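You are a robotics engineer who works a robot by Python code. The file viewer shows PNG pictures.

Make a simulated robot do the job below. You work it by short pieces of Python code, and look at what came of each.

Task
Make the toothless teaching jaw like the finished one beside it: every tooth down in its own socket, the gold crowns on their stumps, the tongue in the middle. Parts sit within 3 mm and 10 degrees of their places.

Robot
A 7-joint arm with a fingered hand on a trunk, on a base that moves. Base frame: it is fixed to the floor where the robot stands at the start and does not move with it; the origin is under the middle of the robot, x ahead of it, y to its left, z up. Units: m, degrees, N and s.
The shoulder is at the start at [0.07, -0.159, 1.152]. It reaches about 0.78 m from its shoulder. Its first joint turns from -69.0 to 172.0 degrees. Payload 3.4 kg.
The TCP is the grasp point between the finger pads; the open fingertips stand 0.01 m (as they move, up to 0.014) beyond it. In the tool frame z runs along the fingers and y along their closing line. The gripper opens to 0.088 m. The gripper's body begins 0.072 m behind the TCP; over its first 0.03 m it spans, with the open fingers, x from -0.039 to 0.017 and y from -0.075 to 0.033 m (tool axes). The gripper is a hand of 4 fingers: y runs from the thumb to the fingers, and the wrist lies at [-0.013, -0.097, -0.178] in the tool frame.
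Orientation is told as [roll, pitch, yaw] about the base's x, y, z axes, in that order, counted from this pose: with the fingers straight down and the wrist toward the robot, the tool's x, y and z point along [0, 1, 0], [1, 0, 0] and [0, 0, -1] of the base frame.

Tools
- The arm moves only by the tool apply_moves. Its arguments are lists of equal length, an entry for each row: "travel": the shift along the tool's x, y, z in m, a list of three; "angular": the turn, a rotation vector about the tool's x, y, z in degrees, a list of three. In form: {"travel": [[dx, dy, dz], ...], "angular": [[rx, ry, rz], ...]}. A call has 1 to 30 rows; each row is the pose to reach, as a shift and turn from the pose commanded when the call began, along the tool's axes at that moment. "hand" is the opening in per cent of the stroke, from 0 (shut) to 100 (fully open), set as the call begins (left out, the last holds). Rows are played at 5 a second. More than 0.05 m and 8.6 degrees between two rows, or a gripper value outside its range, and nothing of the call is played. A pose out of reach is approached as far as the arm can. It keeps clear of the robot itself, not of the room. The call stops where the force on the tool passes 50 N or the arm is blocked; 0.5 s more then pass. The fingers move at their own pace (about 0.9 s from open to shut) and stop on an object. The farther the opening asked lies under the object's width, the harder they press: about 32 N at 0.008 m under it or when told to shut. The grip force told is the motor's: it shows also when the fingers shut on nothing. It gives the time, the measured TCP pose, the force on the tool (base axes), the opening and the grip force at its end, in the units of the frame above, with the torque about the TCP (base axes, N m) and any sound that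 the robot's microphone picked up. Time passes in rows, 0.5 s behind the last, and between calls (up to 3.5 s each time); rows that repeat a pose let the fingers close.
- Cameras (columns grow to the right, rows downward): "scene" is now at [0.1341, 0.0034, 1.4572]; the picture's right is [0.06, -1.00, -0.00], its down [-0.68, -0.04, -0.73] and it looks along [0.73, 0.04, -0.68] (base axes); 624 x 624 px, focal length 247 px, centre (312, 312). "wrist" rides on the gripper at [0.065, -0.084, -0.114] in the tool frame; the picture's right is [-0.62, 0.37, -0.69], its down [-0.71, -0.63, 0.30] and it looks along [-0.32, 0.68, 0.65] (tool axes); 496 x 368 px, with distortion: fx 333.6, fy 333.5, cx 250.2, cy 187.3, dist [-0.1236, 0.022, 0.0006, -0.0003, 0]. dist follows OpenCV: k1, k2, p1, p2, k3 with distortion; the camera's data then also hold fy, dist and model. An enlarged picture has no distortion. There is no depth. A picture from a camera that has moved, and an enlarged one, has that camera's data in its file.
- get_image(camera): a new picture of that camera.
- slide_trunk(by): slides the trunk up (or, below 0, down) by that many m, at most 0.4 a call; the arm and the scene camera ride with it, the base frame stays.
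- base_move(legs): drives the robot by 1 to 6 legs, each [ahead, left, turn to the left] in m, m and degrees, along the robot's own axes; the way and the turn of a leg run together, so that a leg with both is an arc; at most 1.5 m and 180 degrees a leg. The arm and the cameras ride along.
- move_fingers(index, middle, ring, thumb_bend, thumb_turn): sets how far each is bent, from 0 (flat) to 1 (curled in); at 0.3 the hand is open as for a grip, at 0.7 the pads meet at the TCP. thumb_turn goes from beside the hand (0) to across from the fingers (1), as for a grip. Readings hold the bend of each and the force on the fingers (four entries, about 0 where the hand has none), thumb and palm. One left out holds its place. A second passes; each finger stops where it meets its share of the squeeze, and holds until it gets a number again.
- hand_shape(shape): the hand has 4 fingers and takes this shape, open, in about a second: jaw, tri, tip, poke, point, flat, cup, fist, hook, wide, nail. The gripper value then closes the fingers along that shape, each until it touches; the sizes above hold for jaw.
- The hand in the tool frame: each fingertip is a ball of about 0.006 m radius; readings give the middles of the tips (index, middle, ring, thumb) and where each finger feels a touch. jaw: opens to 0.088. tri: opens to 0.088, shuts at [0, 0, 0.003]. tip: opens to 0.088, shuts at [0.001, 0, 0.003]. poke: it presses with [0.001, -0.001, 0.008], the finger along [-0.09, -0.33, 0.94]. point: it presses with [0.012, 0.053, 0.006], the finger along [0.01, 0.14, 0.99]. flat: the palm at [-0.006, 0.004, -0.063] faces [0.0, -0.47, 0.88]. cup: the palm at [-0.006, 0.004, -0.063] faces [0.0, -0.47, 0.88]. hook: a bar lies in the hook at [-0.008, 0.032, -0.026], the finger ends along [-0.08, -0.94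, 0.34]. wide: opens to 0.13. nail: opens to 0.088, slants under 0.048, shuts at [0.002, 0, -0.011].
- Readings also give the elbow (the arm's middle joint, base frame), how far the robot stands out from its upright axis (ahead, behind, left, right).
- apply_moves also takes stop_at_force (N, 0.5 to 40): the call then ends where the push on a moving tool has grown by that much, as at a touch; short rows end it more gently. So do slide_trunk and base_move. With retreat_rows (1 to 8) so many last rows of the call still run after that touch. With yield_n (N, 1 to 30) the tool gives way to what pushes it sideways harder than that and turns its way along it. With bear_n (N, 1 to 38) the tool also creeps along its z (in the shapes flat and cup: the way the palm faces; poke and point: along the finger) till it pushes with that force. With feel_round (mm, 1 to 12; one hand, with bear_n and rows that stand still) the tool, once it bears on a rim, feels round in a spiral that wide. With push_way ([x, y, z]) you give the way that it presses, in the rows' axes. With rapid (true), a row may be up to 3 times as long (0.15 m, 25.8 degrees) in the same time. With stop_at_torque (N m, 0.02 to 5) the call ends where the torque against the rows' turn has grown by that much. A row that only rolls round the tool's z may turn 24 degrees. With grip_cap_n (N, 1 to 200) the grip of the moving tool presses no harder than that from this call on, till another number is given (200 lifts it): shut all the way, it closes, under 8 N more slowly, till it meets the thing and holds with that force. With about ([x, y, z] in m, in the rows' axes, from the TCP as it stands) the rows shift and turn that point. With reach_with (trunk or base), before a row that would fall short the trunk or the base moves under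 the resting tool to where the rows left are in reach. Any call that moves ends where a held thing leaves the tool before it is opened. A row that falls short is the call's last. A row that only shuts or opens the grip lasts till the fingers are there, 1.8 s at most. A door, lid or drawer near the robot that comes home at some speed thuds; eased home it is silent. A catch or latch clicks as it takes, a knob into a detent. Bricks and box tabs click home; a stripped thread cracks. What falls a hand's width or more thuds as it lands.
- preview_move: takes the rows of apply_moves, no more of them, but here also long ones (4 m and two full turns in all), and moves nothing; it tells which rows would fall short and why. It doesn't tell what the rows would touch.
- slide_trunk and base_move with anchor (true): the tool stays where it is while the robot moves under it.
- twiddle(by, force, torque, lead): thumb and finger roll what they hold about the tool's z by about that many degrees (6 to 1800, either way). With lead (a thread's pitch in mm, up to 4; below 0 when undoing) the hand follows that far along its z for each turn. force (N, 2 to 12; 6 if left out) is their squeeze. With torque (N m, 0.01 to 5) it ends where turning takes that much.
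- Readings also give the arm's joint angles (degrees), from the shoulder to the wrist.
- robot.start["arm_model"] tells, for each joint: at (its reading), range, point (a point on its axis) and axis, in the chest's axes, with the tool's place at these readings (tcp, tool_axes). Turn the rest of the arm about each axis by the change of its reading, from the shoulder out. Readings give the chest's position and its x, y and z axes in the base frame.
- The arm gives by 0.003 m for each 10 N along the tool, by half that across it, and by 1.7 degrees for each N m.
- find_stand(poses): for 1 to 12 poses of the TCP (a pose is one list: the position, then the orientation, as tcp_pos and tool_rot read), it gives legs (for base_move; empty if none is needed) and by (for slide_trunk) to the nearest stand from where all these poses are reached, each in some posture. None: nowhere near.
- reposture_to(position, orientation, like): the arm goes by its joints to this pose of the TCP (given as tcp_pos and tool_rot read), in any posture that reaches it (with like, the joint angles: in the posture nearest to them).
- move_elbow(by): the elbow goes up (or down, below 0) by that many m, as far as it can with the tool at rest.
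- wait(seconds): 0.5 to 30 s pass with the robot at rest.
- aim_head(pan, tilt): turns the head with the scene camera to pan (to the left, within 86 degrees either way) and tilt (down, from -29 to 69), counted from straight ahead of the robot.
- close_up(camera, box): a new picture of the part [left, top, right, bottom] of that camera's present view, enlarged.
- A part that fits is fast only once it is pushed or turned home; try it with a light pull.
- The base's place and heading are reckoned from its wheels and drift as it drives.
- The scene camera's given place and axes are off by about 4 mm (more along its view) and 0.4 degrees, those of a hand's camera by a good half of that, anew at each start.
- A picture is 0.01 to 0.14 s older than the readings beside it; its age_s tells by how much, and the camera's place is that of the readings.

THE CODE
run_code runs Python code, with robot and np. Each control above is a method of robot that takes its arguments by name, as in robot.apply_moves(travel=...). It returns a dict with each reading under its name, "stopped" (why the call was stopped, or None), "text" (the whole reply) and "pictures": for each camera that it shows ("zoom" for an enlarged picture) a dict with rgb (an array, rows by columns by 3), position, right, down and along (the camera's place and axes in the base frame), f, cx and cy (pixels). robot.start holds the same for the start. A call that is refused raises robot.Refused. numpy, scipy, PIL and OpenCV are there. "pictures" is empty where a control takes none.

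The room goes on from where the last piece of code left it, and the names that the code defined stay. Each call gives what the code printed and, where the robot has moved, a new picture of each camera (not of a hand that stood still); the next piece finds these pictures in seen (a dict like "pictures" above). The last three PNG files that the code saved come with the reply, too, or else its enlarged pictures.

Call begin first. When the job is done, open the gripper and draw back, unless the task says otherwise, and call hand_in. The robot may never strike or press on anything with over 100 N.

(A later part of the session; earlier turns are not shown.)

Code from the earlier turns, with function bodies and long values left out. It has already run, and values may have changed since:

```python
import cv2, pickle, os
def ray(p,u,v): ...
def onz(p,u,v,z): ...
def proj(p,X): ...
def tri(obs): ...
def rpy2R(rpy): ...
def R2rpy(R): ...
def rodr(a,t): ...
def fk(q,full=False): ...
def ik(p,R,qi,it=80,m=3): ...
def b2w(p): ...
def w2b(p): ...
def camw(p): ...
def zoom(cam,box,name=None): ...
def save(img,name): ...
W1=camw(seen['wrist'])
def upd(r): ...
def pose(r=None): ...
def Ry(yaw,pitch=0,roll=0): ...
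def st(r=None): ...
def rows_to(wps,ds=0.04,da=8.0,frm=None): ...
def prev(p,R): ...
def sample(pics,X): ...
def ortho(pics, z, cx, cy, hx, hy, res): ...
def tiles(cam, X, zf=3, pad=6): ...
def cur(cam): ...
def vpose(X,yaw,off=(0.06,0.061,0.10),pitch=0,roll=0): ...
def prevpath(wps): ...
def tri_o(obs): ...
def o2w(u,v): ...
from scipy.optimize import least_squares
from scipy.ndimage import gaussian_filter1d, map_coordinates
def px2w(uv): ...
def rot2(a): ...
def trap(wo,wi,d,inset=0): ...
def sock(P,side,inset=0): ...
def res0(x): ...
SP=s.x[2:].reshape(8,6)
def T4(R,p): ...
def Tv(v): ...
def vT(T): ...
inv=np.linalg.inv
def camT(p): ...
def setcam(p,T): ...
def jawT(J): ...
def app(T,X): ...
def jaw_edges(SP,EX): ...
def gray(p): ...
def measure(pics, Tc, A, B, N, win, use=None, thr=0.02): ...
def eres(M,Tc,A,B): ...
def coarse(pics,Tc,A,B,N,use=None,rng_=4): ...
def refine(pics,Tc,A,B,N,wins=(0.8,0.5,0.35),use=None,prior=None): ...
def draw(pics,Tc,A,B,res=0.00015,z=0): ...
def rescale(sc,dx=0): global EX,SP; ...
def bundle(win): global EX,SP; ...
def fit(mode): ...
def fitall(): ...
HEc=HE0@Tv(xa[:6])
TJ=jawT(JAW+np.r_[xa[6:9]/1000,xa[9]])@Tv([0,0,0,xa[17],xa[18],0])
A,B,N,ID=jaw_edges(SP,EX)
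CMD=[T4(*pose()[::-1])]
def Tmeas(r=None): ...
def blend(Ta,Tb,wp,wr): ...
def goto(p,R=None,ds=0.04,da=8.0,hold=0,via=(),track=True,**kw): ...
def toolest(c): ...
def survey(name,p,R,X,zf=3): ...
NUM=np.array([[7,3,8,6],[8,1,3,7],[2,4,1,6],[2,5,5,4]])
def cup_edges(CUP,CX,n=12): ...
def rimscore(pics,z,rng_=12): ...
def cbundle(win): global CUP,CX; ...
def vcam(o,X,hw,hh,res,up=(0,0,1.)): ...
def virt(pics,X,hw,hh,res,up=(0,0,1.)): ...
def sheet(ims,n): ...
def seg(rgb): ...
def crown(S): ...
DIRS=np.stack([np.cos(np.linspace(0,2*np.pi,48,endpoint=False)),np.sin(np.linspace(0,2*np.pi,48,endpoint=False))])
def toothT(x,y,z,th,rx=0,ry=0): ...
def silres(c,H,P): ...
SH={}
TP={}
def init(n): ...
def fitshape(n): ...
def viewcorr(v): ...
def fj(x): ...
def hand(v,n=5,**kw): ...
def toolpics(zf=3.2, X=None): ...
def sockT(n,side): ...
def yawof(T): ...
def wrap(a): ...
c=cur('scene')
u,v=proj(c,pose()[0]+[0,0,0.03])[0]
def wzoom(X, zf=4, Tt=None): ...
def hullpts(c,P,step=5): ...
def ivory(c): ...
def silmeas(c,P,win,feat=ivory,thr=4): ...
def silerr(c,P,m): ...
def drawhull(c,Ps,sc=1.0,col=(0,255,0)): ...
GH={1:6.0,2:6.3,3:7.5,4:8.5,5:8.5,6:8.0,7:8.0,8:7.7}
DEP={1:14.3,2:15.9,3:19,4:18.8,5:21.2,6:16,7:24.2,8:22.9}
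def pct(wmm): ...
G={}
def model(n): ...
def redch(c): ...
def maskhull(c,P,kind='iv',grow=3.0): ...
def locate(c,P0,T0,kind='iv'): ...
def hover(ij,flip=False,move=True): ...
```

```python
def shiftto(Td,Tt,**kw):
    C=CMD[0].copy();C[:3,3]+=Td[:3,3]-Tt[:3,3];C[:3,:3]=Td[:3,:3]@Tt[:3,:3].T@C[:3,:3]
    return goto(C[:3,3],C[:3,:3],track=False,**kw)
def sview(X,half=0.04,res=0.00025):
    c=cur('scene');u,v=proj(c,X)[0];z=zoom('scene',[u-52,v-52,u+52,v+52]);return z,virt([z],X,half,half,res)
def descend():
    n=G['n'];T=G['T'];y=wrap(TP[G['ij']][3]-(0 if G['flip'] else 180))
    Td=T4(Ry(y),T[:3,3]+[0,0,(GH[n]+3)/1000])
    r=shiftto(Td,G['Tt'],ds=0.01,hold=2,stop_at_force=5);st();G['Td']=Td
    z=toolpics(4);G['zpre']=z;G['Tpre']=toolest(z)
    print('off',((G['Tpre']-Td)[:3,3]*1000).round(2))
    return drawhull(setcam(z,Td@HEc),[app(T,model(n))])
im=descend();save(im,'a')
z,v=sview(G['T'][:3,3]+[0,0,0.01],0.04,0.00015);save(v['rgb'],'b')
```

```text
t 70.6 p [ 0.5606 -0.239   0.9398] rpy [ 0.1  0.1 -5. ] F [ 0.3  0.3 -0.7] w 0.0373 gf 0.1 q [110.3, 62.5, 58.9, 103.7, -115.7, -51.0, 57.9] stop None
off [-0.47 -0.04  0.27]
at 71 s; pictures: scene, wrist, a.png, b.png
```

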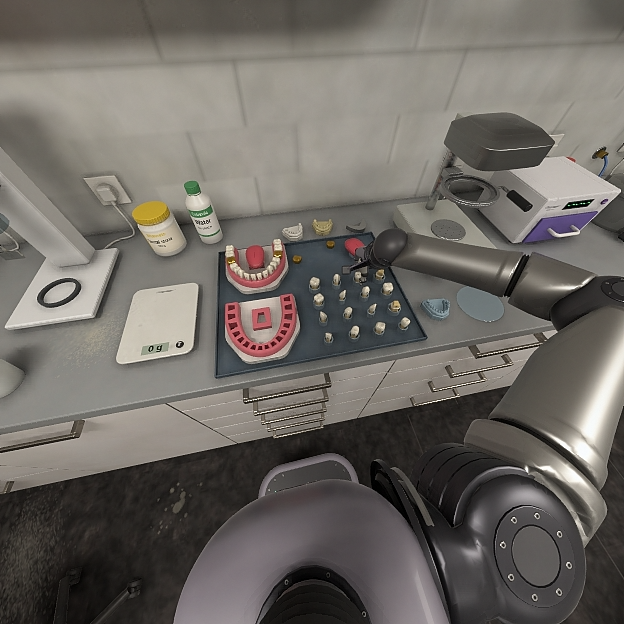

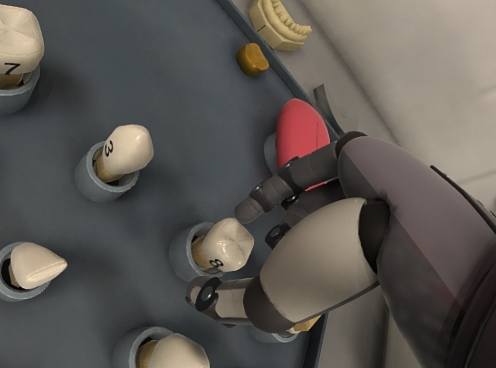

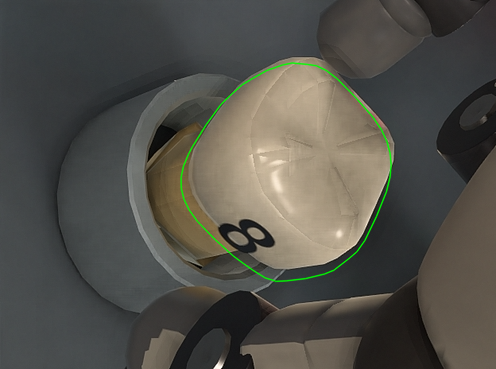

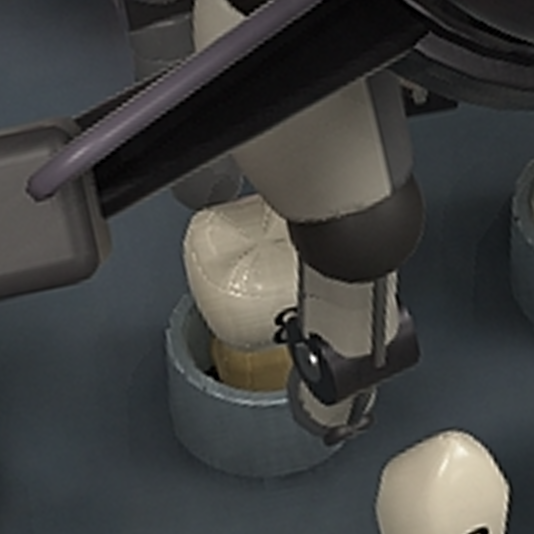

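```python
z=setcam(G['zpre'],G['Td']@HEc);T2,e,H=locate(z,model(8),G['T']);print(vT(inv(G['Td'])@T2),e)
im0=drawhull(z,[app(T2,model(8))])
r=hand(0,n=8,grip_cap_n=8);st();print(r['text'])
z=setcam(toolpics(4),G['Td']@HEc);G['zgr']=z
save(np.hstack([im0,drawhull(z,[app(T2,model(8))])]),'a')
```

```text
[   0.0149    1.4327   10.7     128.4178 -126.1304    0.    ] 0.15692523880173848
t 73.4 p [ 0.5607 -0.2391  0.9397] rpy [ 0.1  0.1 -4.8] F [ 0.4 -0.7  0.8] w 0.0204 gf 8.2 q [110.3, 62.5, 58.9, 103.7, -115.7, -51.0, 57.9] stop None
t: 73.4
tcp_pos: [0.8622, 0.0828, 0.9397]
tool_rot: [0.1, 0.1, 20.2]
wrist_force: [0.7, -0.5, 0.8]
mean force: [0.3, 0.01, -0.03]
moment: [0.02, -0.02, 0.02]
grip_width: 0.0204
grip_force: 8.2
shape: tip
bend: [0.62, 1.0, 1.0, 0.6, 1.0]
finger forces: [6.8, 0.0, 0.1, 0.0, 6.7, 0.1]
fingertips: [[-0.0003, 0.0144, 0.0029], [-0.0071, -0.0022, -0.0489], [-0.021, -0.0047, -0.0534], [-0.0005, -0.0159, 0.0018]]
touch: [[-0.0003, 0.0108, 0.003], -, -, [0.001, -0.0115, 0.0015]]
joint angles: [110.3, 62.5, 58.9, 103.7, -115.7, -51.0, 57.9]
elbow: [0.6182, -0.201, 1.1876]
joints allow a turn about the tool's z of: [150.0, -130.0]
trunk travel left (down, up): [-0.774, 0.066]
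robot x, y, heading: [0.253, 0.0625, 25.1]
stands out: [0.594, 0.258, 0.265, 0.47]
chest position: [0.2578, 0.0623, 1.1505]
chest axes: [[0.9057, 0.4238, -0.0007], [-0.4238, 0.9057, 0.0015], [0.0013, -0.0011, 1.0]]
head pan, tilt: [-11.9, 55.0]
at 73 s; pictures: scene, wrist, a.png
```

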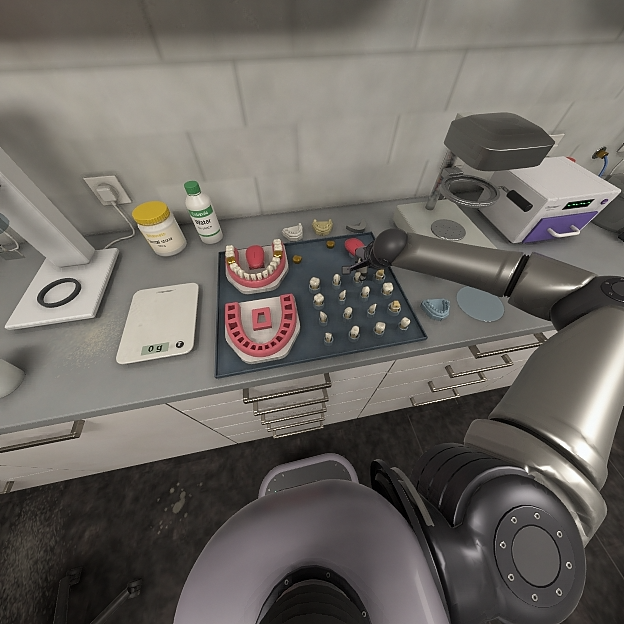

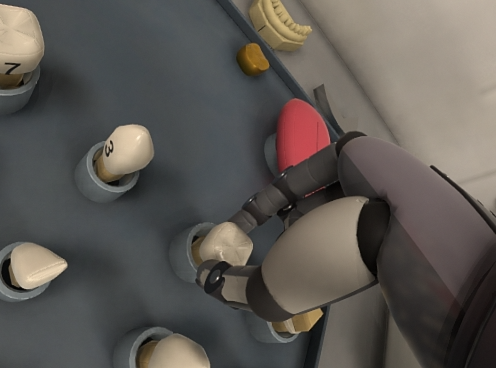

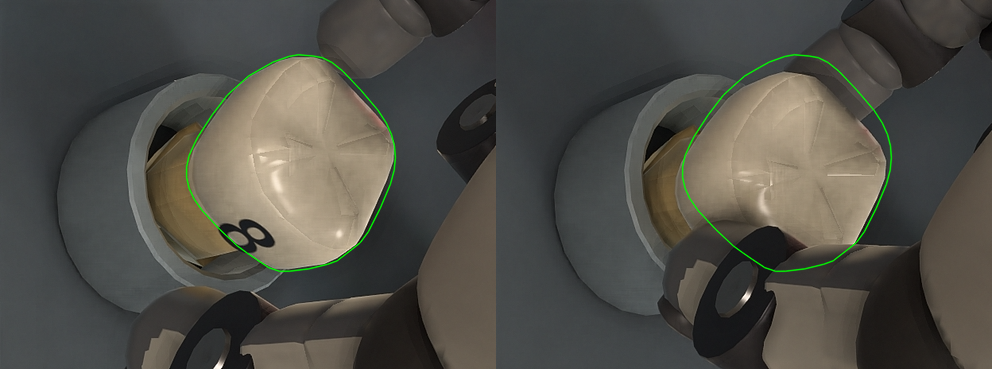

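```python
YC=-0.6
def inhand(z,T0,kind='iv'):
    z=setcam(z,HEc);T2,e,H=locate(z,model(G['n']),T0,kind);return T2,e,drawhull(z,[app(T2,model(G['n']))])
def centre(tol=0.45,it=3):
    kind='iv' if G['n']!=6 else 'both'
    T0=inv(G['Td'])@G['T']
    for k in range(it):
        z=toolpics(4);T2,e,im=inhand(z,T0,kind);d=T2[:3,3]*1000-[0,YC,0];print('in tool',(T2[:3,3]*1000).round(2),'res',round(e,2))
        G['Th0']=T2;G['zpre']=z
        if np.abs(d[:2]).max()<tol or k==it-1 or np.abs(d[:2]).max()>4: break
        C=CMD[0]@Tv([d[0],d[1],0,0,0,0]);goto(C[:3,3],C[:3,:3],track=False,hold=2)
    return im
hand(pct(DEP[8]+12),n=6);im0=centre()
r=hand(0,n=8,grip_cap_n=8);st();print(r['fingertips'],r['touch'],r['mean force'])
z=setcam(toolpics(4),HEc);G['zgr']=z
save(np.hstack([im0,drawhull(z,[app(G['Th0'],model(8))])]),'a')
```

```text
in tool [ 0.06  1.72 10.7 ] res 0.14
in tool [-0.   -0.29 10.7 ] res 0.1
t 79.0 p [ 0.5623 -0.24    0.939 ] rpy [ 0.1  0.1 -4.8] F [-0.1 -0.5 -0.4] w 0.018 gf 7.6 q [110.1, 62.1, 58.9, 103.0, -115.5, -50.7, 57.7] stop None
[[0.0006, 0.0126, 0.0032], [-0.0071, -0.0021, -0.0493], [-0.0212, -0.0049, -0.0554], [0.0011, -0.0177, 0.0023]] [[0.0002, 0.0101, 0.0035], None, None, [0.0017, -0.0127, 0.0025]] [0.14, 0.04, 0.07]
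at 79 s; pictures: scene, wrist, a.png
```

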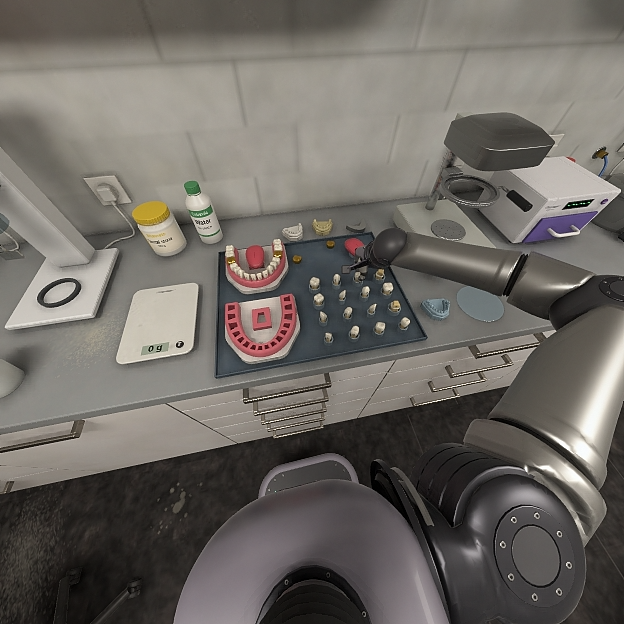

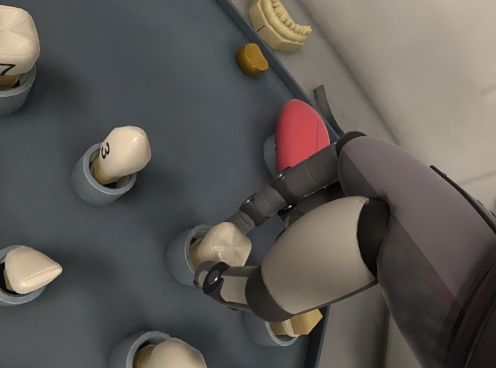

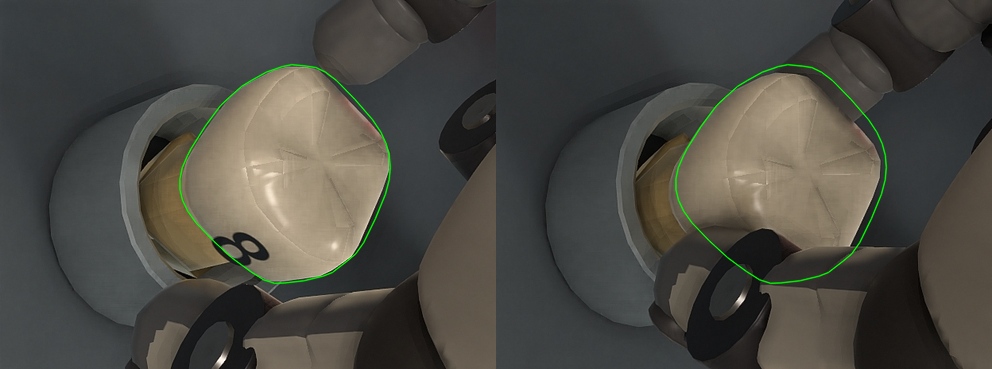

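```python
YC=-1.3
def lift(h=0.05):
    C=CMD[0];r=goto(C[:3,3]+[0,0,h],C[:3,:3],ds=0.008);st();return r
lift()
z1=setcam(toolpics(3.5,np.array([0,0,0.016])),HEc)
print(prev([0.43,0.0,1.17],Ry(90)))
r=goto([0.43,0.0,1.17],Ry(90),via=[(CMD[0][:3,3]+[0,0,0.05],CMD[0][:3,:3])],hold=2);st()
z2=setcam(toolpics(3.5,np.array([0,0,0.016])),HEc)
zs,v=sview(CMD[0][:3,3]+[0,0,-0.012],0.035,0.00012)
save(np.hstack([virt([z],[0,0,0.015],0.024,0.03,0.0001,up=(0,0,-1.))['rgb'] for z in(z1,z2)]),'a');save(v['rgb'],'b')
```

```text
t 80.9 p [ 0.5613 -0.2388  0.9882] rpy [ 0.1  0.  -5.1] F [-0.2 -0.5 -0.8] w 0.018 gf 7.5 q [116.2, 62.5, 60.4, 103.2, -108.9, -55.9, 53.0] stop None
every row is in reach
fingertips at the last pose, as now bent (base frame): [[0.638, 0.256, 1.167], [0.651, 0.246, 1.219], [0.665, 0.25, 1.226], [0.651, 0.229, 1.169]]
t 84.2 p [ 0.429  -0.0004  1.1722] rpy [-0.2  0.2 89.9] F [ 1.  -0.  -0.5] w 0.018 gf 8.0 q [118.6, 41.3, 89.7, 97.1, -47.4, -73.4, -31.0] stop None
at 84 s; pictures: scene, wrist, a.png, b.png
```

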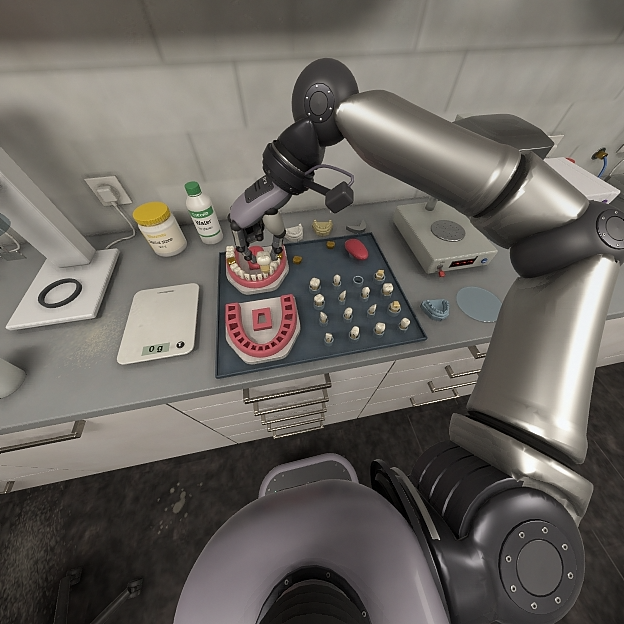

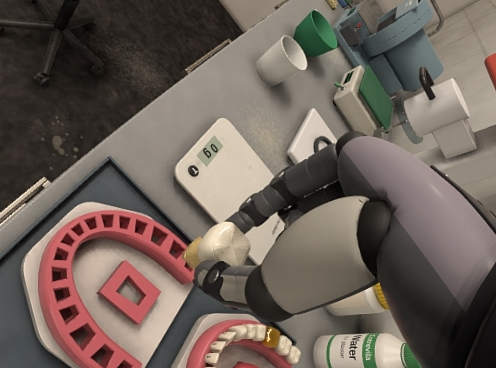

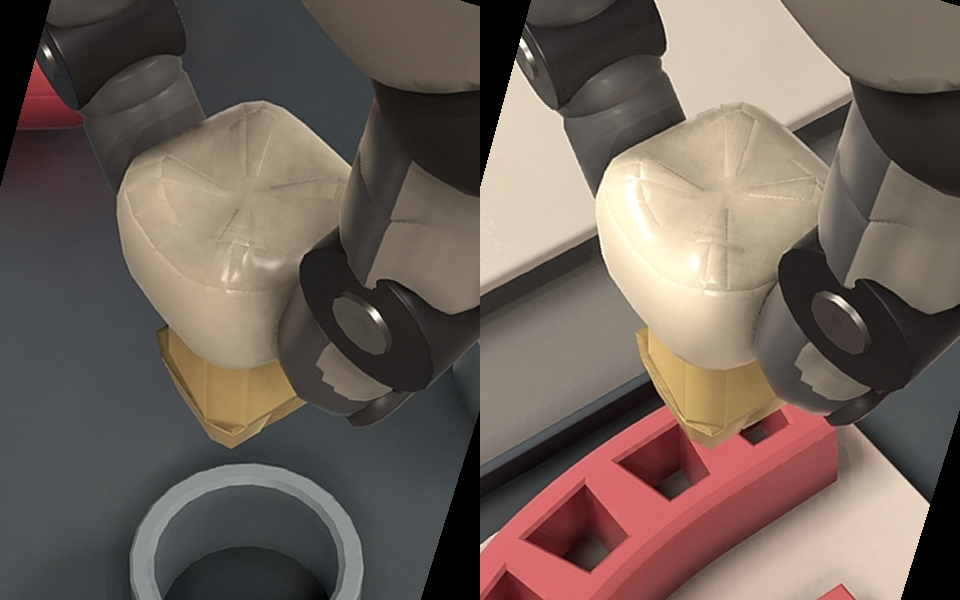

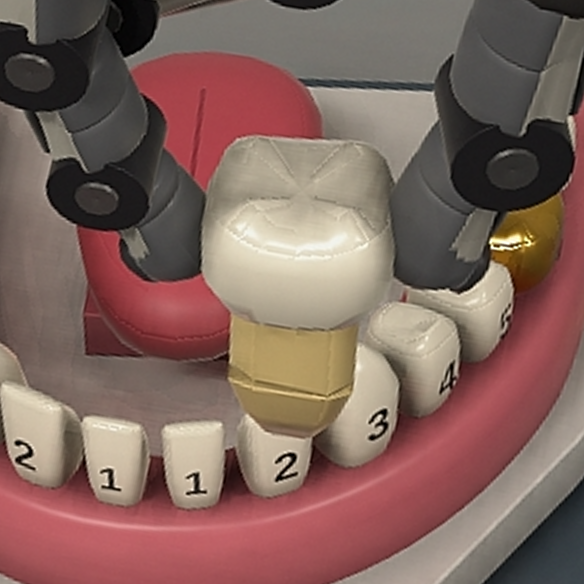

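```python
RP=dict(zr=12.5,zt=22.5,st=0.5,cl=0.35)
def root(n):
    t=trap(*SP[n-1,3:],1+RP['cl'])
    return np.vstack([np.c_[t*0.8,np.zeros(4)],np.c_[t,-(RP['zr']-1.2)*np.ones(4)],np.c_[t,-RP['zr']*np.ones(4)],np.c_[t*RP['st'],-RP['zt']*np.ones(4)]])/1000
def handfit(z,T0,show=True):
    n=G['n'];z=setcam(z,HEc);Pc,Pr=model(n),root(n);d=np.zeros(6)
    piv=T4(np.eye(3),[0,0,GH[n]/1000]);TT=lambda v:T0@piv@Tv(v)@inv(piv)
    for g in(2.5,1.2):
        T=TT(d);Hc=maskhull(z,app(T,Pc),'iv' if n!=6 else 'both',g);Hr=maskhull(z,app(T,Pr),'tan',g)
        # use only outline directions whose extreme point is not hidden by the thumb / the crown
        th=proj(z,np.array([[0.0005,-DEP[n]/2000-0.0065,0.002],[0.0005,-DEP[n]/2000-0.017,-0.012],[0.0,-DEP[n]/2000-0.022,-0.025]]));k=z['f']/0.15/1000
        def free(P):
            uv=proj(z,P);e=uv[(uv@DIRS).argmax(0)];return np.linalg.norm(e[:,None]-th[None],axis=2).min(1)>9.5*k,(uv@DIRS).argmax(0)
        uc,_=free(app(T,Pc));ur,ir=free(app(T,Pr));ur&=ir>=4
        hull=cv2.convexHull(proj(z,app(T,Pc)).astype(np.float32));uvr=proj(z,app(T,Pr))
        ur&=np.array([cv2.pointPolygonTest(hull,tuple(map(float,uvr[i])),True)<-0.5*k for i in ir])
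        f=lambda v:np.r_[silres(z,Hc,app(TT(v),Pc))[uc],silres(z,Hr,app(TT(v),Pr))[ur]*1.3,v*[.35,.35,.6,.06,.12,.12]]
        s=least_squares(f,d,loss='cauchy',f_scale=g/4);d=s.x
    T=TT(d);print('in-hand delta (tooth frame)',d.round(2),'res',np.median(np.abs(s.fun)).round(2),uc.sum(),ur.sum())
    v=virt([z],[0,0,0.015],0.02,0.026,0.00012,up=(0,0,-1.))
    return T,drawhull(v,[app(T,Pc),app(T,Pr)])
T0=G['Th0'].copy();T0[1,3]=YC/1000
G['Th'],im=handfit(z2,T0)
FILLED=set()
def redmask(p):
    if 'rm' not in p:
        f=p['rgb'].astype(np.float32);p['rm']=cv2.erode(((f[...,0]>1.25*f[...,1])&(f[...,2]>0.8*f[...,1])).astype(np.uint8),np.ones((5,5)))
    return p['rm']
def jawfit(Tt,pics):
    Tc0=inv(TJ)@Tt@HEc;use=~np.isin(ID,list(FILLED));Tc=Tc0
    ok=np.zeros(len(A),bool)
    for p in pics:
        q=setcam(p,Tc0);m=redmask(p);h,w=m.shape;good=np.ones(len(A),bool)
        for t in(.2,.5,.8):
            uv=proj(q,A+t*(B-A));ins=(uv[:,0]>0)&(uv[:,0]<w-1)&(uv[:,1]>0)&(uv[:,1]<h-1)
            good&=ins&(m[uv[:,1].clip(0,h-1).astype(int),uv[:,0].clip(0,w-1).astype(int)]>0)
        ok|=good
    use&=(ok|(ID==0))
    Tc=coarse(pics,Tc0,A,B,N,use,2.6)
    for w in(0.8,0.5,0.35):
        M=measure(pics,Tc,A,B,N,w,use)
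        def f(v):
            T=Tc@Tv(v);e=eres(M,T,A,B)/0.1;e=np.sign(e)*np.sqrt(np.log1p((e*0.4/w)**2))*w/0.4
            return np.r_[e*0.5,vT(inv(Tt)@TJ@T@inv(HEc))/[.7,.7,.6,.1,.1,.1]]
        s=least_squares(f,np.zeros(6));Tc=Tc@Tv(s.x)
    e=eres(M,Tc,A,B);T=TJ@Tc@inv(HEc)
    print('jawfit n',len(e),'med',np.median(np.abs(e)).round(3),'corr',((T-Tt)[:3,3]*1000).round(2),vT(T@inv(Tt))[3:].round(2));return T,use
def jawpics():
    return [zoom('wrist',b) for b in([0,0,200,148],[0,130,200,278],[0,220,200,368],[130,70,330,218],[120,190,320,338])]
def target(h): return sockT(G['n'],G['side'])@T4(np.eye(3),[0,0,h/1000])@inv(G['Th'])
def look(h):
    ps=jawpics();Tt,use=jawfit(toolest(ps[0]),ps);G['Tt']=Tt;Td=target(h)
    tip=app(inv(sockT(G['n'],G['side']))@Tt@G['Th'],[[0,0,-RP['zr']/1000]])[0]*1000
    print('root ring in socket frame',tip.round(2),'rot',vT(inv(sockT(G['n'],G['side']))@Tt@G['Th'])[3:].round(1))
    z=setcam(toolpics(3.5,np.array([0,0,0.03])),Tt@HEc);v=virt([z],app(Tt,[0,0,0.028]),0.024,0.026,0.00012);im=drawhull(v,[app(Tt@G['Th'],root(G['n']))])
    for a,b in zip(A[use&(N[:,2]>.99)],B[use&(N[:,2]>.99)]):
        uv=(proj(v,app(TJ,np.array([a,b])))*16).astype(int);cv2.line(im,tuple(uv[0]),tuple(uv[1]),(0,255,255),1,cv2.LINE_AA,4)
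    return im
def over(side,h=27):
    G['side']=side;Td=target(h);pc=CMD[0][:3,3];zt=max(1.03,Td[2,3])
    via=[(np.r_[pc[:2],max(pc[2],1.03)],CMD[0][:3,:3]),(np.r_[Td[:2,3],zt],Td[:3,:3])]
    r=goto(Td[:3,3],Td[:3,:3],via=via+[(Td[:3,3]+[0,0,.012],Td[:3,:3],0.02)],ds=0.03,hold=2);st();return look(h)
im2=over(-1);save(np.hstack([im,im2]),'a')
```

```text
in-hand delta (tooth frame) [11.08 -9.53 18.09  6.67  4.9   1.57] res 0.23 40 13
t 87.0 p [ 0.5254 -0.0234  0.9639] rpy [ 6.3  5.  88.1] F [-0.5 -1.2  5.9] w 0.0159 gf 7.9 q [97.7, 32.3, 78.4, 76.6, -53.7, -66.7, -49.8] stop None
jawfit n 143 med 0.015 corr [-0.09 -0.    0.95] [ 0.02 -0.04  0.07]
root ring in socket frame [ 0.2  -0.33 17.02] rot [ 0.4  0.2 -0.1]
at 87 s; pictures: scene, wrist, a.png
```

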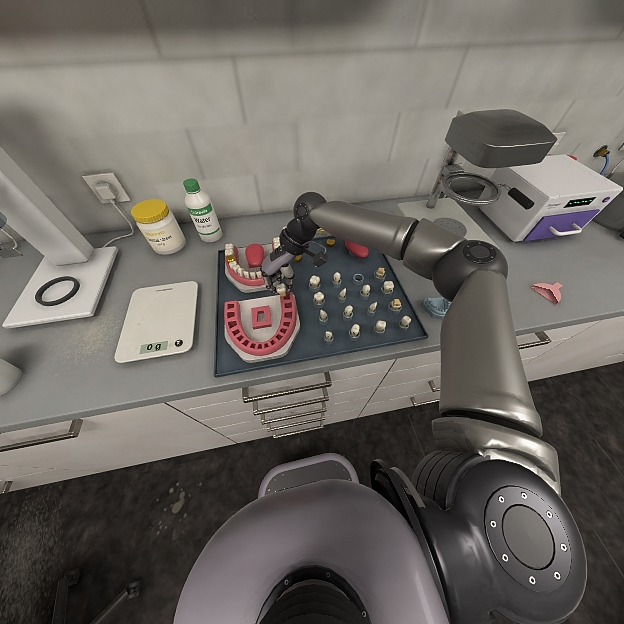

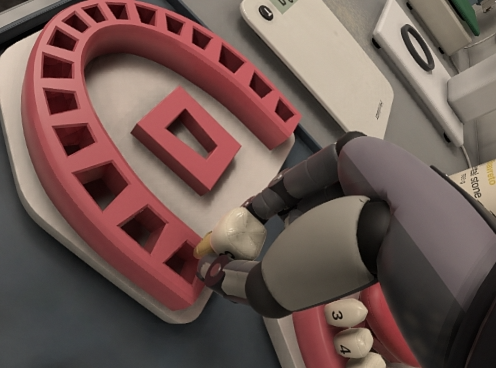

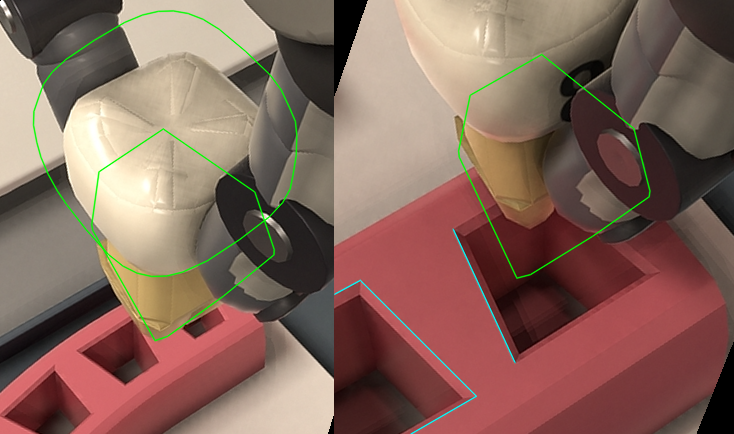

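```python
C=CMD[0];r=goto(C[:3,3]+[0,0,0.04],C[:3,:3],ds=0.008);st()
r=goto([0.50,-0.10,1.06],Ry(90),hold=2);st();print(r['fingertips'],r['touch'])
z2=setcam(toolpics(3.5,np.array([0,0,0.016])),HEc)
zs,v=sview(CMD[0][:3,3]+[0,0,-0.012],0.035,0.00015)
vv=virt([z2],[0,0,0.015],0.024,0.03,0.0001,up=(0,0,-1.));v1=virt([z1],[0,0,0.015],0.024,0.03,0.0001,up=(0,0,-1.))
save(np.hstack([drawhull(w,[app(T0,model(8)),app(T0,root(8))]) for w in(v1,vv)]),'a');save(v['rgb'],'b')
```

```text
t 88.6 p [ 0.527  -0.0222  1.0017] rpy [ 6.4  5.2 88.2] F [-1.7 -0.   0.5] w 0.0151 gf 8.0 q [101.8, 32.0, 79.0, 75.9, -51.4, -70.3, -48.4] stop None
t 89.9 p [ 0.4999 -0.1004  1.058 ] rpy [-0.  -0.2 90.4] F [-0.7  0.7 -0.2] w 0.0151 gf 8.5 q [107.1, 50.0, 82.7, 88.1, -49.4, -73.8, -54.9] stop None
[[0.0011, 0.0104, 0.0028], [-0.0071, -0.0021, -0.0493], [-0.0222, -0.0028, -0.0548], [0.0017, -0.0131, 0.0022]] [[0.0012, 0.0064, 0.002], None, None, [0.0021, -0.0086, 0.0009]]
at 90 s; pictures: scene, wrist, a.png, b.png
```

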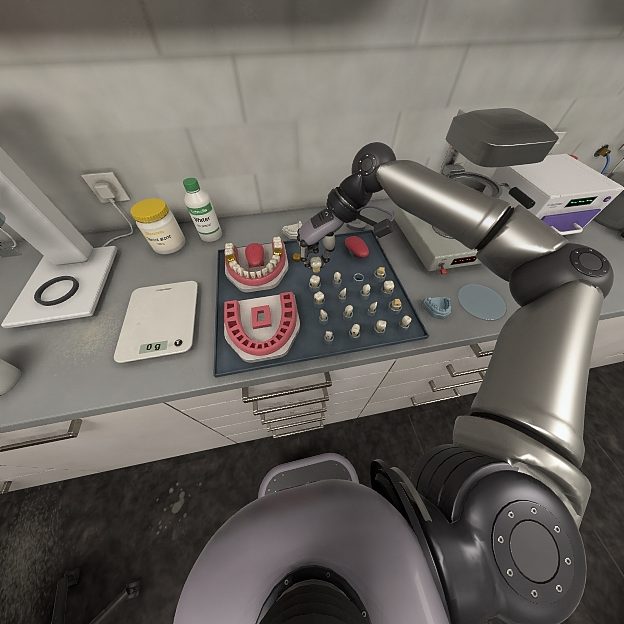

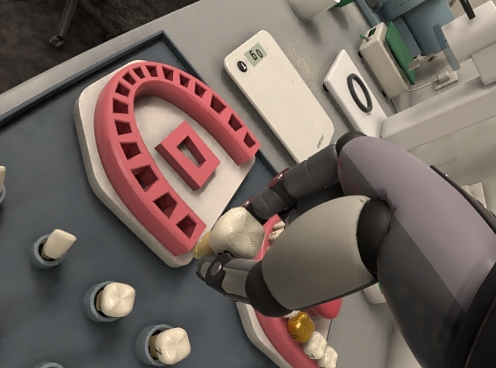

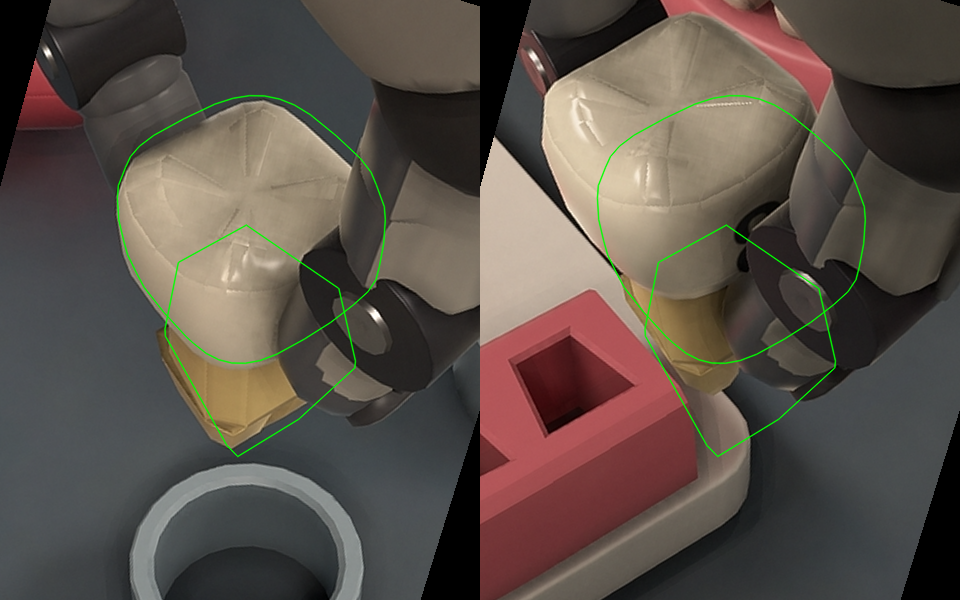

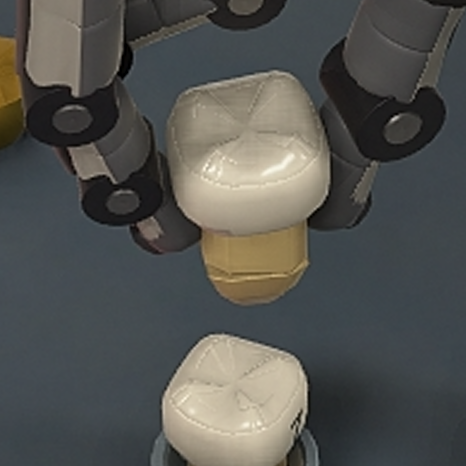

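```python
r=goto([0.5618,-0.2385,0.985],Ry(70),via=[([0.5618,-0.2385,1.04],Ry(70))],hold=2);st()
INRACK=set(TP)-{(0,2)}
def rackfit(pics,Tc0,sp,sa,skip=()):
    Tc=Tc0;d=np.zeros(6)
    for g in(5.0,2.0,1.2):
        obs=[]
        for ij in INRACK:
            if NUM[ij]==6 or ij in skip: continue
            P=app(toothT(*TP[ij]),model(NUM[ij]))
            for p in pics:
                q=setcam(p,Tc);uv=proj(q,P);h,w=q['rgb'].shape[:2]
                if uv.min()>12 and uv[:,0].max()<w-12 and uv[:,1].max()<h-12:
                    try: H=maskhull(q,P,'iv',g)
                    except Exception: break
                    a=cv2.contourArea(H.astype(np.float32))/cv2.contourArea(cv2.convexHull(uv.astype(np.float32)))
                    if 0.9<a<1.08: obs.append((p,H,P,ij))
                    break
        if not obs: return Tc0
        f=lambda v:np.r_[np.concatenate([np.arctan(silres(setcam(p,Tc0@Tv(v)),H,P)/g*2)*g/2 for p,H,P,_ in obs]),v/np.r_[[sp]*3,[sa]*3]*0.6]
        s=least_squares(f,d);d=s.x;Tc=Tc0@Tv(d)
    print('rackfit',[tuple(map(int,o[3])) for o in obs],d.round(2),np.median(np.abs(s.fun)).round(2));return Tc
wp=[zoom('wrist',b) for b in([0,0,200,148],[0,110,200,258],[0,220,200,368],[130,70,330,218])];zt=toolpics(3.5,np.array([0,0,0.01]))
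Tt=toolest(zt);Tw=rackfit(wp,Tt@HEc,0.6,0.1);Tt=Tw@inv(HEc)
zs,v=sview(np.array([0.53,-0.21,0.94]),0.06,0.0002);Ts=rackfit([zs],camT(zs),3,0.4)
zs=setcam(zs,Ts);zt=setcam(zt,Tw)
X=Tt[:3,3];vs=virt([zs],X,0.03,0.03,0.00012);vw=virt([zt],X+[0,0,-0.005],0.03,0.03,0.00012)
T1=Tt@T0@Tv([0,0,10,0,0,0])
save(np.hstack([drawhull(w,[app(T1,model(8)),app(T1,root(8))]) for w in(vw,vs)]),'a')
```

```text
t 91.9 p [ 0.5616 -0.2375  0.9835] rpy [ 0.2  0.1 69.9] F [-0.3  0.5 -0.7] w 0.0153 gf 7.5 q [100.3, 56.4, 77.5, 71.0, -51.2, -69.0, -62.5] stop None
rackfit [(0, 1), (1, 2), (2, 1), (1, 0), (0, 0), (1, 1)] [ 0.29 -0.31 -0.19  0.18  0.03 -0.05] 0.11
rackfit [(0, 1), (1, 2), (2, 1), (2, 2), (1, 0), (3, 2), (1, 3), (0, 0), (1, 1), (2, 0)] [ 3.18 -0.91  5.3  -0.02 -0.26  0.1 ] 0.13
at 92 s; pictures: scene, wrist, a.png
```

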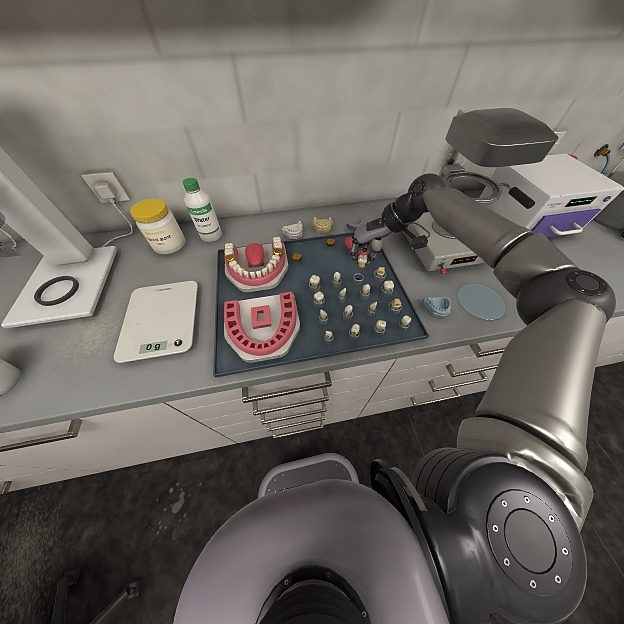

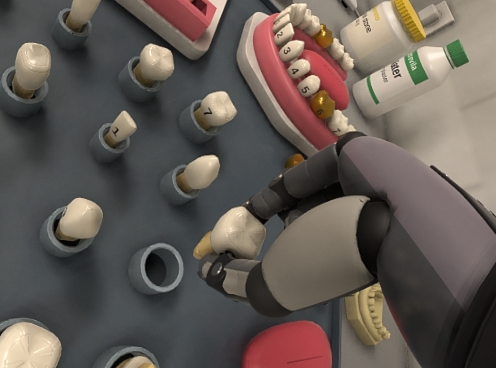

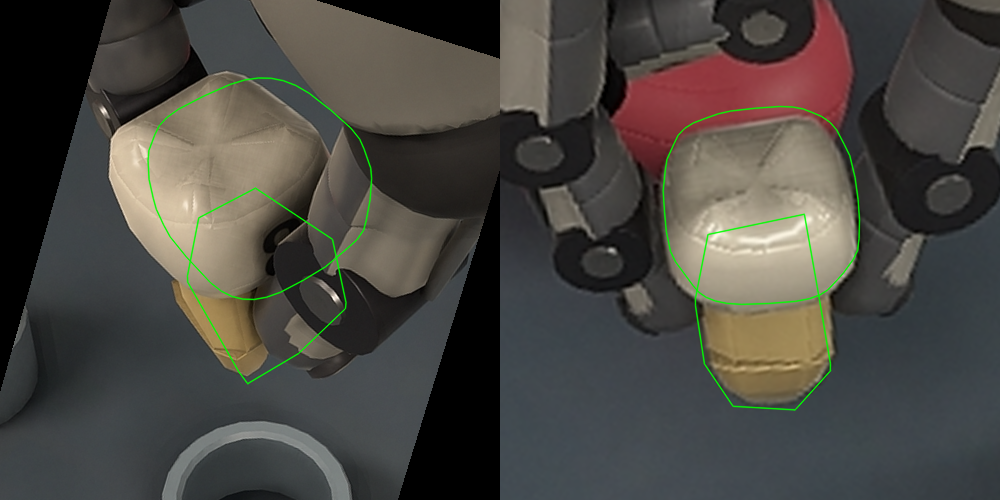

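```python
def sdist(c,P,pts):
    H=cv2.convexHull(proj(c,P).astype(np.float32),returnPoints=False)[:,0];uv=proj(c,P)[H];d=np.roll(uv,-1,0)-uv;n=np.c_[d[:,1],-d[:,0]];n/=np.linalg.norm(n,axis=1)[:,None]+1e-12
    n*=np.sign(((uv-uv.mean(0))*n).sum(1))[:,None]
    return (np.array(pts,float)@n.T-(uv*n).sum(1)).max(1)*np.linalg.norm(P.mean(0)-c['position'])/c['f']*1000
cw=[(111,140),(112,160),(125,122),(205,76),(228,72),(255,80),(290,108),(316,135),(328,165),(135,215),(160,250),(190,282),(230,299)];rw=[(173,283),(175,298),(200,335),(212,352),(235,370),(250,376),(263,366)]
cs=[(167,170),(172,142),(192,128),(300,117),(330,126),(348,160),(356,215),(352,265),(325,298),(255,310),(200,302),(176,262),(165,215)];rs=[(205,355),(215,380),(245,400),(285,398),(322,372),(333,340)]
c1=[(118,200),(124,175),(140,155),(228,108),(262,101),(285,110),(130,255),(160,308),(195,350),(230,366),(260,365)];r1=[(157,335),(162,360),(185,400),(208,436),(232,447),(270,422),(300,405)]
def f(x):
    RP.update(zr=x[12],zt=x[13],st=x[14]);Ta=T1@Tv(x[:6]);Tb=T0@Tv(x[6:12]);Pc,Pr=model(8),root(8);L=[[0,0,x[15]/1000]]
    return np.r_[sdist(vw,app(Ta,Pc),cw),sdist(vw,app(Ta,Pr),rw),sdist(vs,app(Ta,Pc),cs)*.6,sdist(vs,app(Ta,Pr),rs)*.6,sdist(v1,app(Tb,Pc),c1),sdist(v1,app(Tb,Pr),r1),
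      (proj(vw,app(Ta,L))[0]-[209,148])*.12,(proj(vs,app(Ta,L))[0]-[258,187])*.07,(proj(v1,app(Tb,L))[0]-[250,190])*.1,x[6:12]*[.3,.3,.4,.1,.1,.1],(x[12]-12.3)*.3,(x[13]-22.4)*.3]
s=least_squares(f,np.r_[np.zeros(12),12.5,22.5,.5,13.5]);f(s.x);print(s.x.round(2),np.sqrt(np.mean(s.fun**2)))
Ta=T1@Tv(s.x[:6]);Tb=T0@Tv(s.x[6:12]);G['Th']=inv(Tt)@Ta;print(vT(inv(T0)@G['Th']))
save(np.hstack([drawhull(w,[app(Ta,model(8)),app(Ta,root(8))]) for w in(vw,vs)]+[drawhull(v1,[app(Tb,model(8)),app(Tb,root(8))])[50:550]]),'a')
```

```text
[-0.34 -3.5   2.38  5.77 -3.18  0.4  -0.19 -0.34 -0.71 -2.72  1.9   1.12 13.08 23.08  0.37 13.45] 0.354231731398491
[-0.3435 -3.5038 12.3781  5.7735 -3.1842  0.4004]
at 92 s; pictures: a.png
```

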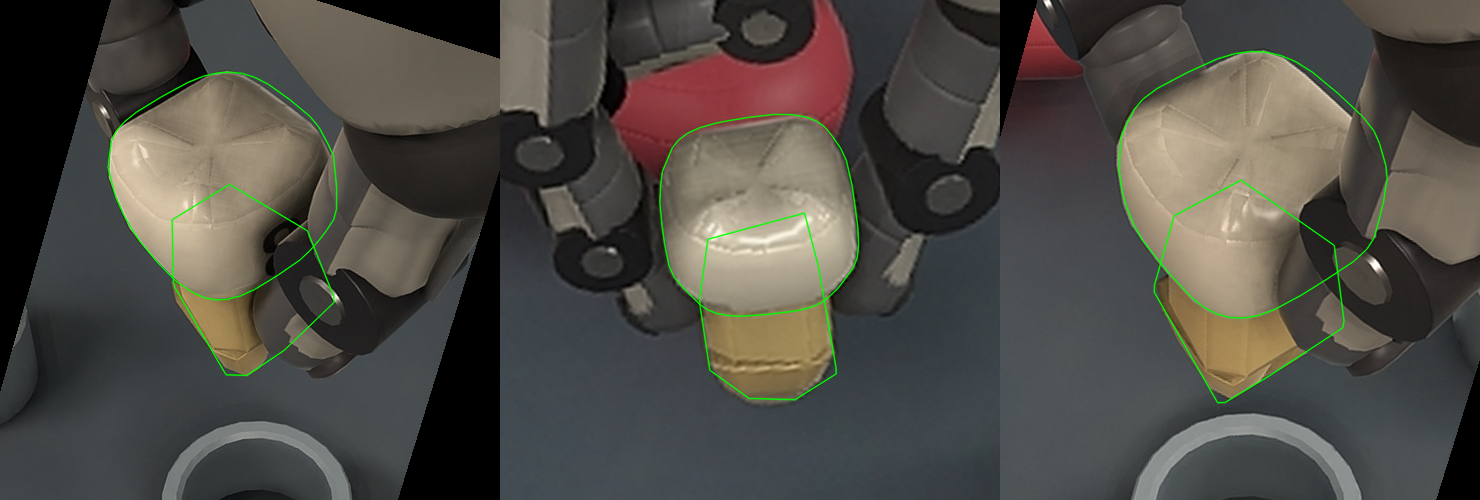

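```python
def over(side,h=29):
    G['side']=side;Td=target(h);pc=CMD[0][:3,3];zt=max(1.03,Td[2,3])
    via=[(np.r_[pc[:2],max(pc[2],1.03)],CMD[0][:3,:3]),(np.r_[Td[:2,3],zt],Td[:3,:3])]
    r=goto(np.r_[Td[:2,3],max(Td[2,3]+0.02,1.005)],Td[:3,:3],via=via,ds=0.03)
    r=goto(Td[:3,3],Td[:3,:3],ds=0.01,hold=2,stop_at_force=3);st();return look(h)
def scenejaw():
    c=cur('scene');u,v=proj(c,TJ[:3,3]+[-0.01,0,0.01])[0];z=zoom('scene',[u-52,v-52,u+52,v+52])
    Tc0=inv(TJ)@camT(z)@SCOR[0];use=~np.isin(ID,list(FILLED));Tc=coarse([z],Tc0,A,B,N,use,4)
    for w in(1.0,0.7,0.5):
        M=measure([z],Tc,A,B,N,w,use)
        def f(v):
            T=Tc@Tv(v);e=eres(M,T,A,B)/0.2;e=np.sign(e)*np.sqrt(np.log1p((e*0.6/w)**2))*w/0.6
            return np.r_[e*0.5,vT(inv(Tc0)@T)/[1.5,1.5,1.5,.15,.15,.15]]
        s=least_squares(f,np.zeros(6));Tc=Tc@Tv(s.x)
    print('scenejaw',len(M),vT(inv(Tc0)@Tc).round(2),np.median(np.abs(eres(M,Tc,A,B))).round(2));return setcam(z,TJ@Tc)
SCOR=[Tv([3.18,-0.91,5.3,-0.02,-0.26,0.1])]
def sceneim(zs,T,X=None):
    X=T[:3,3]+[0,0,-0.008] if X is None else X
    v=virt([zs],X,0.024,0.026,0.00012);return drawhull(v,[app(T,model(G['n'])),app(T,root(G['n']))])
im=over(-1);zs=scenejaw();save(np.hstack([im,sceneim(zs,G['Tt']@G['Th'])]),'a')
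```

```text
t 96.3 p [ 0.5213 -0.0326  0.9714] rpy [ 5.8 -2.9 89.1] F [-0.6 -0.7 -0.2] w 0.0153 gf 7.6 q [95.5, 38.2, 81.0, 79.8, -48.9, -64.3, -55.8] stop None
jawfit n 149 med 0.019 corr [ 0.15 -0.66  0.26] [ 0.01  0.01 -0.02]
root ring in socket frame [ 0.2   0.16 16.33] rot [-0.   0.  -0.1]
scenejaw 224 [-0.31  0.72  0.36  0.05  0.07 -0.17] 0.04
at 96 s; pictures: scene, wrist, a.png
```

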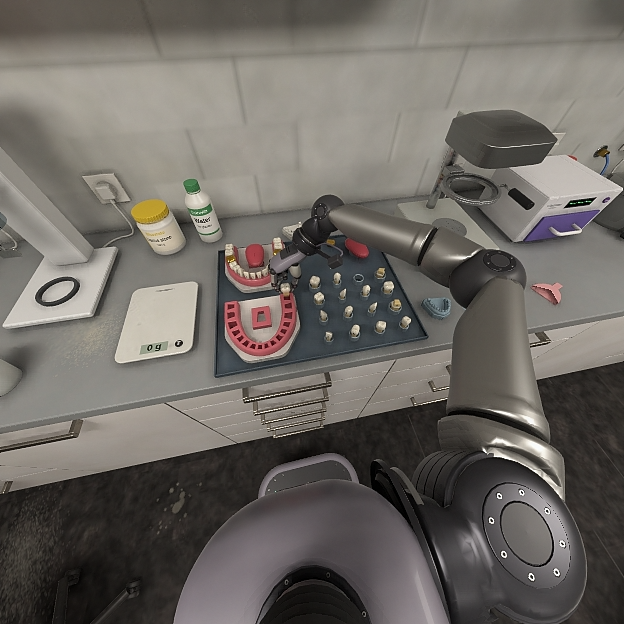

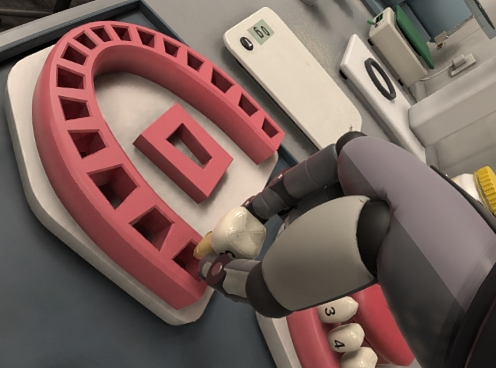

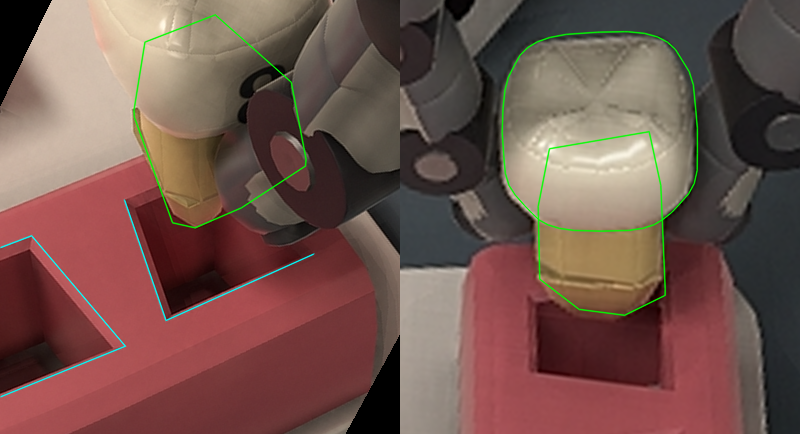

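```python
def insert(h,F=3,ds=0.003):
    Td=target(h);Tt=G['Tt']
    # first sideways, then straight down
    Tm=Td.copy();Tm[2,3]=Tt[2,3];shiftto(Tm,Tt,hold=1)
    r=shiftto(Td,Tm,ds=ds,hold=3,stop_at_force=F);st();print(r.get('mean force'),r['touch'] if 'touch' in r else None);return look(h)
im=insert(10.5);zs=scenejaw();save(np.hstack([im,sceneim(zs,G['Tt']@G['Th'])]),'a')
```

```text
t 99.0 p [ 0.5218 -0.0321  0.9559] rpy [ 5.8 -2.9 89.1] F [ 0.   0.1 -0.6] w 0.0153 gf 8.1 q [94.1, 38.0, 80.1, 79.5, -49.0, -62.9, -57.2] stop stopped in row 8: the force on the tool changed by as much as was asked; the commanded pose now lies on the row's line, as far along as the tool got
None [[0.0011, 0.0075, 0.0023], None, None, [0.001, -0.0099, 0.0025]]
jawfit n 168 med 0.021 corr [ 0.12 -0.7  -0.42] [-0.02 -0.04 -0.01]
root ring in socket frame [ 0.59  0.57 -0.16] rot [-0.1 -0.  -0.1]
scenejaw 225 [-0.36  0.71  0.48  0.04  0.07 -0.15] 0.04
at 99 s; pictures: scene, wrist, a.png
```

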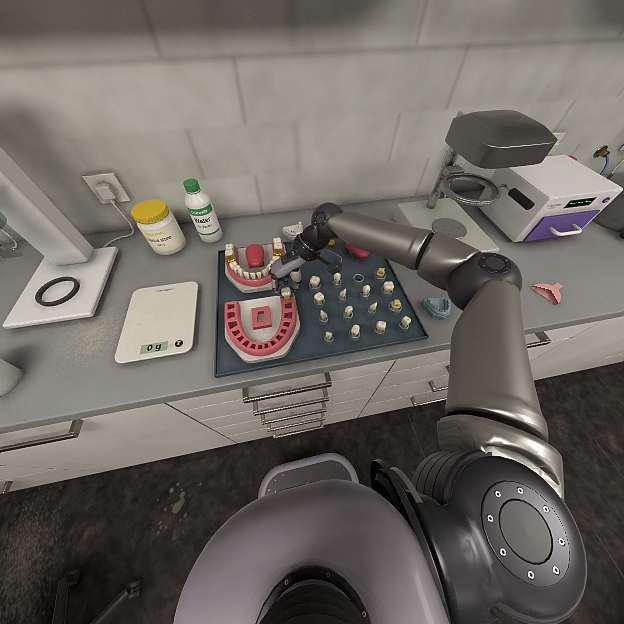

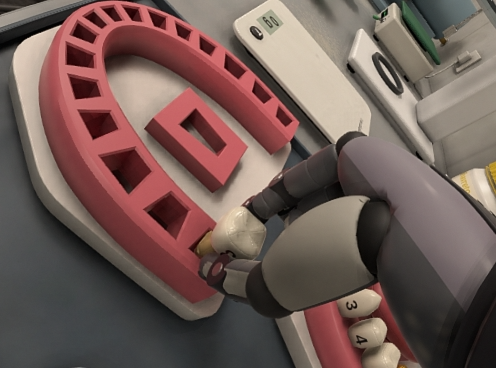

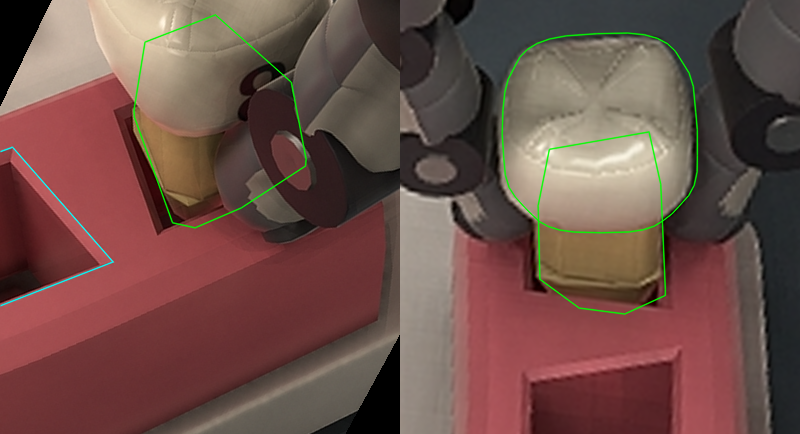

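```python
r=hand(pct(32),n=6);st();print([l for l in r['text'].split('\n') if 'sound' in l or 'heard' in l])
ps=jawpics();Tt,use=jawfit(toolest(ps[0]),ps);G['Tt']=Tt
z=setcam(toolpics(3.5,np.array([0,0,0.015])),Tt@HEc);Ts_=sockT(8,-1);zs=scenejaw()
save(np.hstack([sceneim(z,Ts_,Ts_[:3,3]+[0,0,.008]),sceneim(zs,Ts_,Ts_[:3,3]+[0,0,.008])]),'a')
```

```text
t 101.3 p [ 0.5219 -0.032   0.956 ] rpy [ 5.8 -2.9 89.1] F [-0.4 -0.7  0.3] w 0.0323 gf 0.2 q [94.1, 38.0, 80.1, 79.5, -49.0, -62.9, -57.2] stop None
[]
jawfit n 168 med 0.019 corr [ 0.13 -0.68 -0.41] [-0.02 -0.04 -0.  ]
scenejaw 227 [-0.48  0.72  0.45  0.05  0.08 -0.16] 0.04
at 101 s; pictures: scene, wrist, a.png
```

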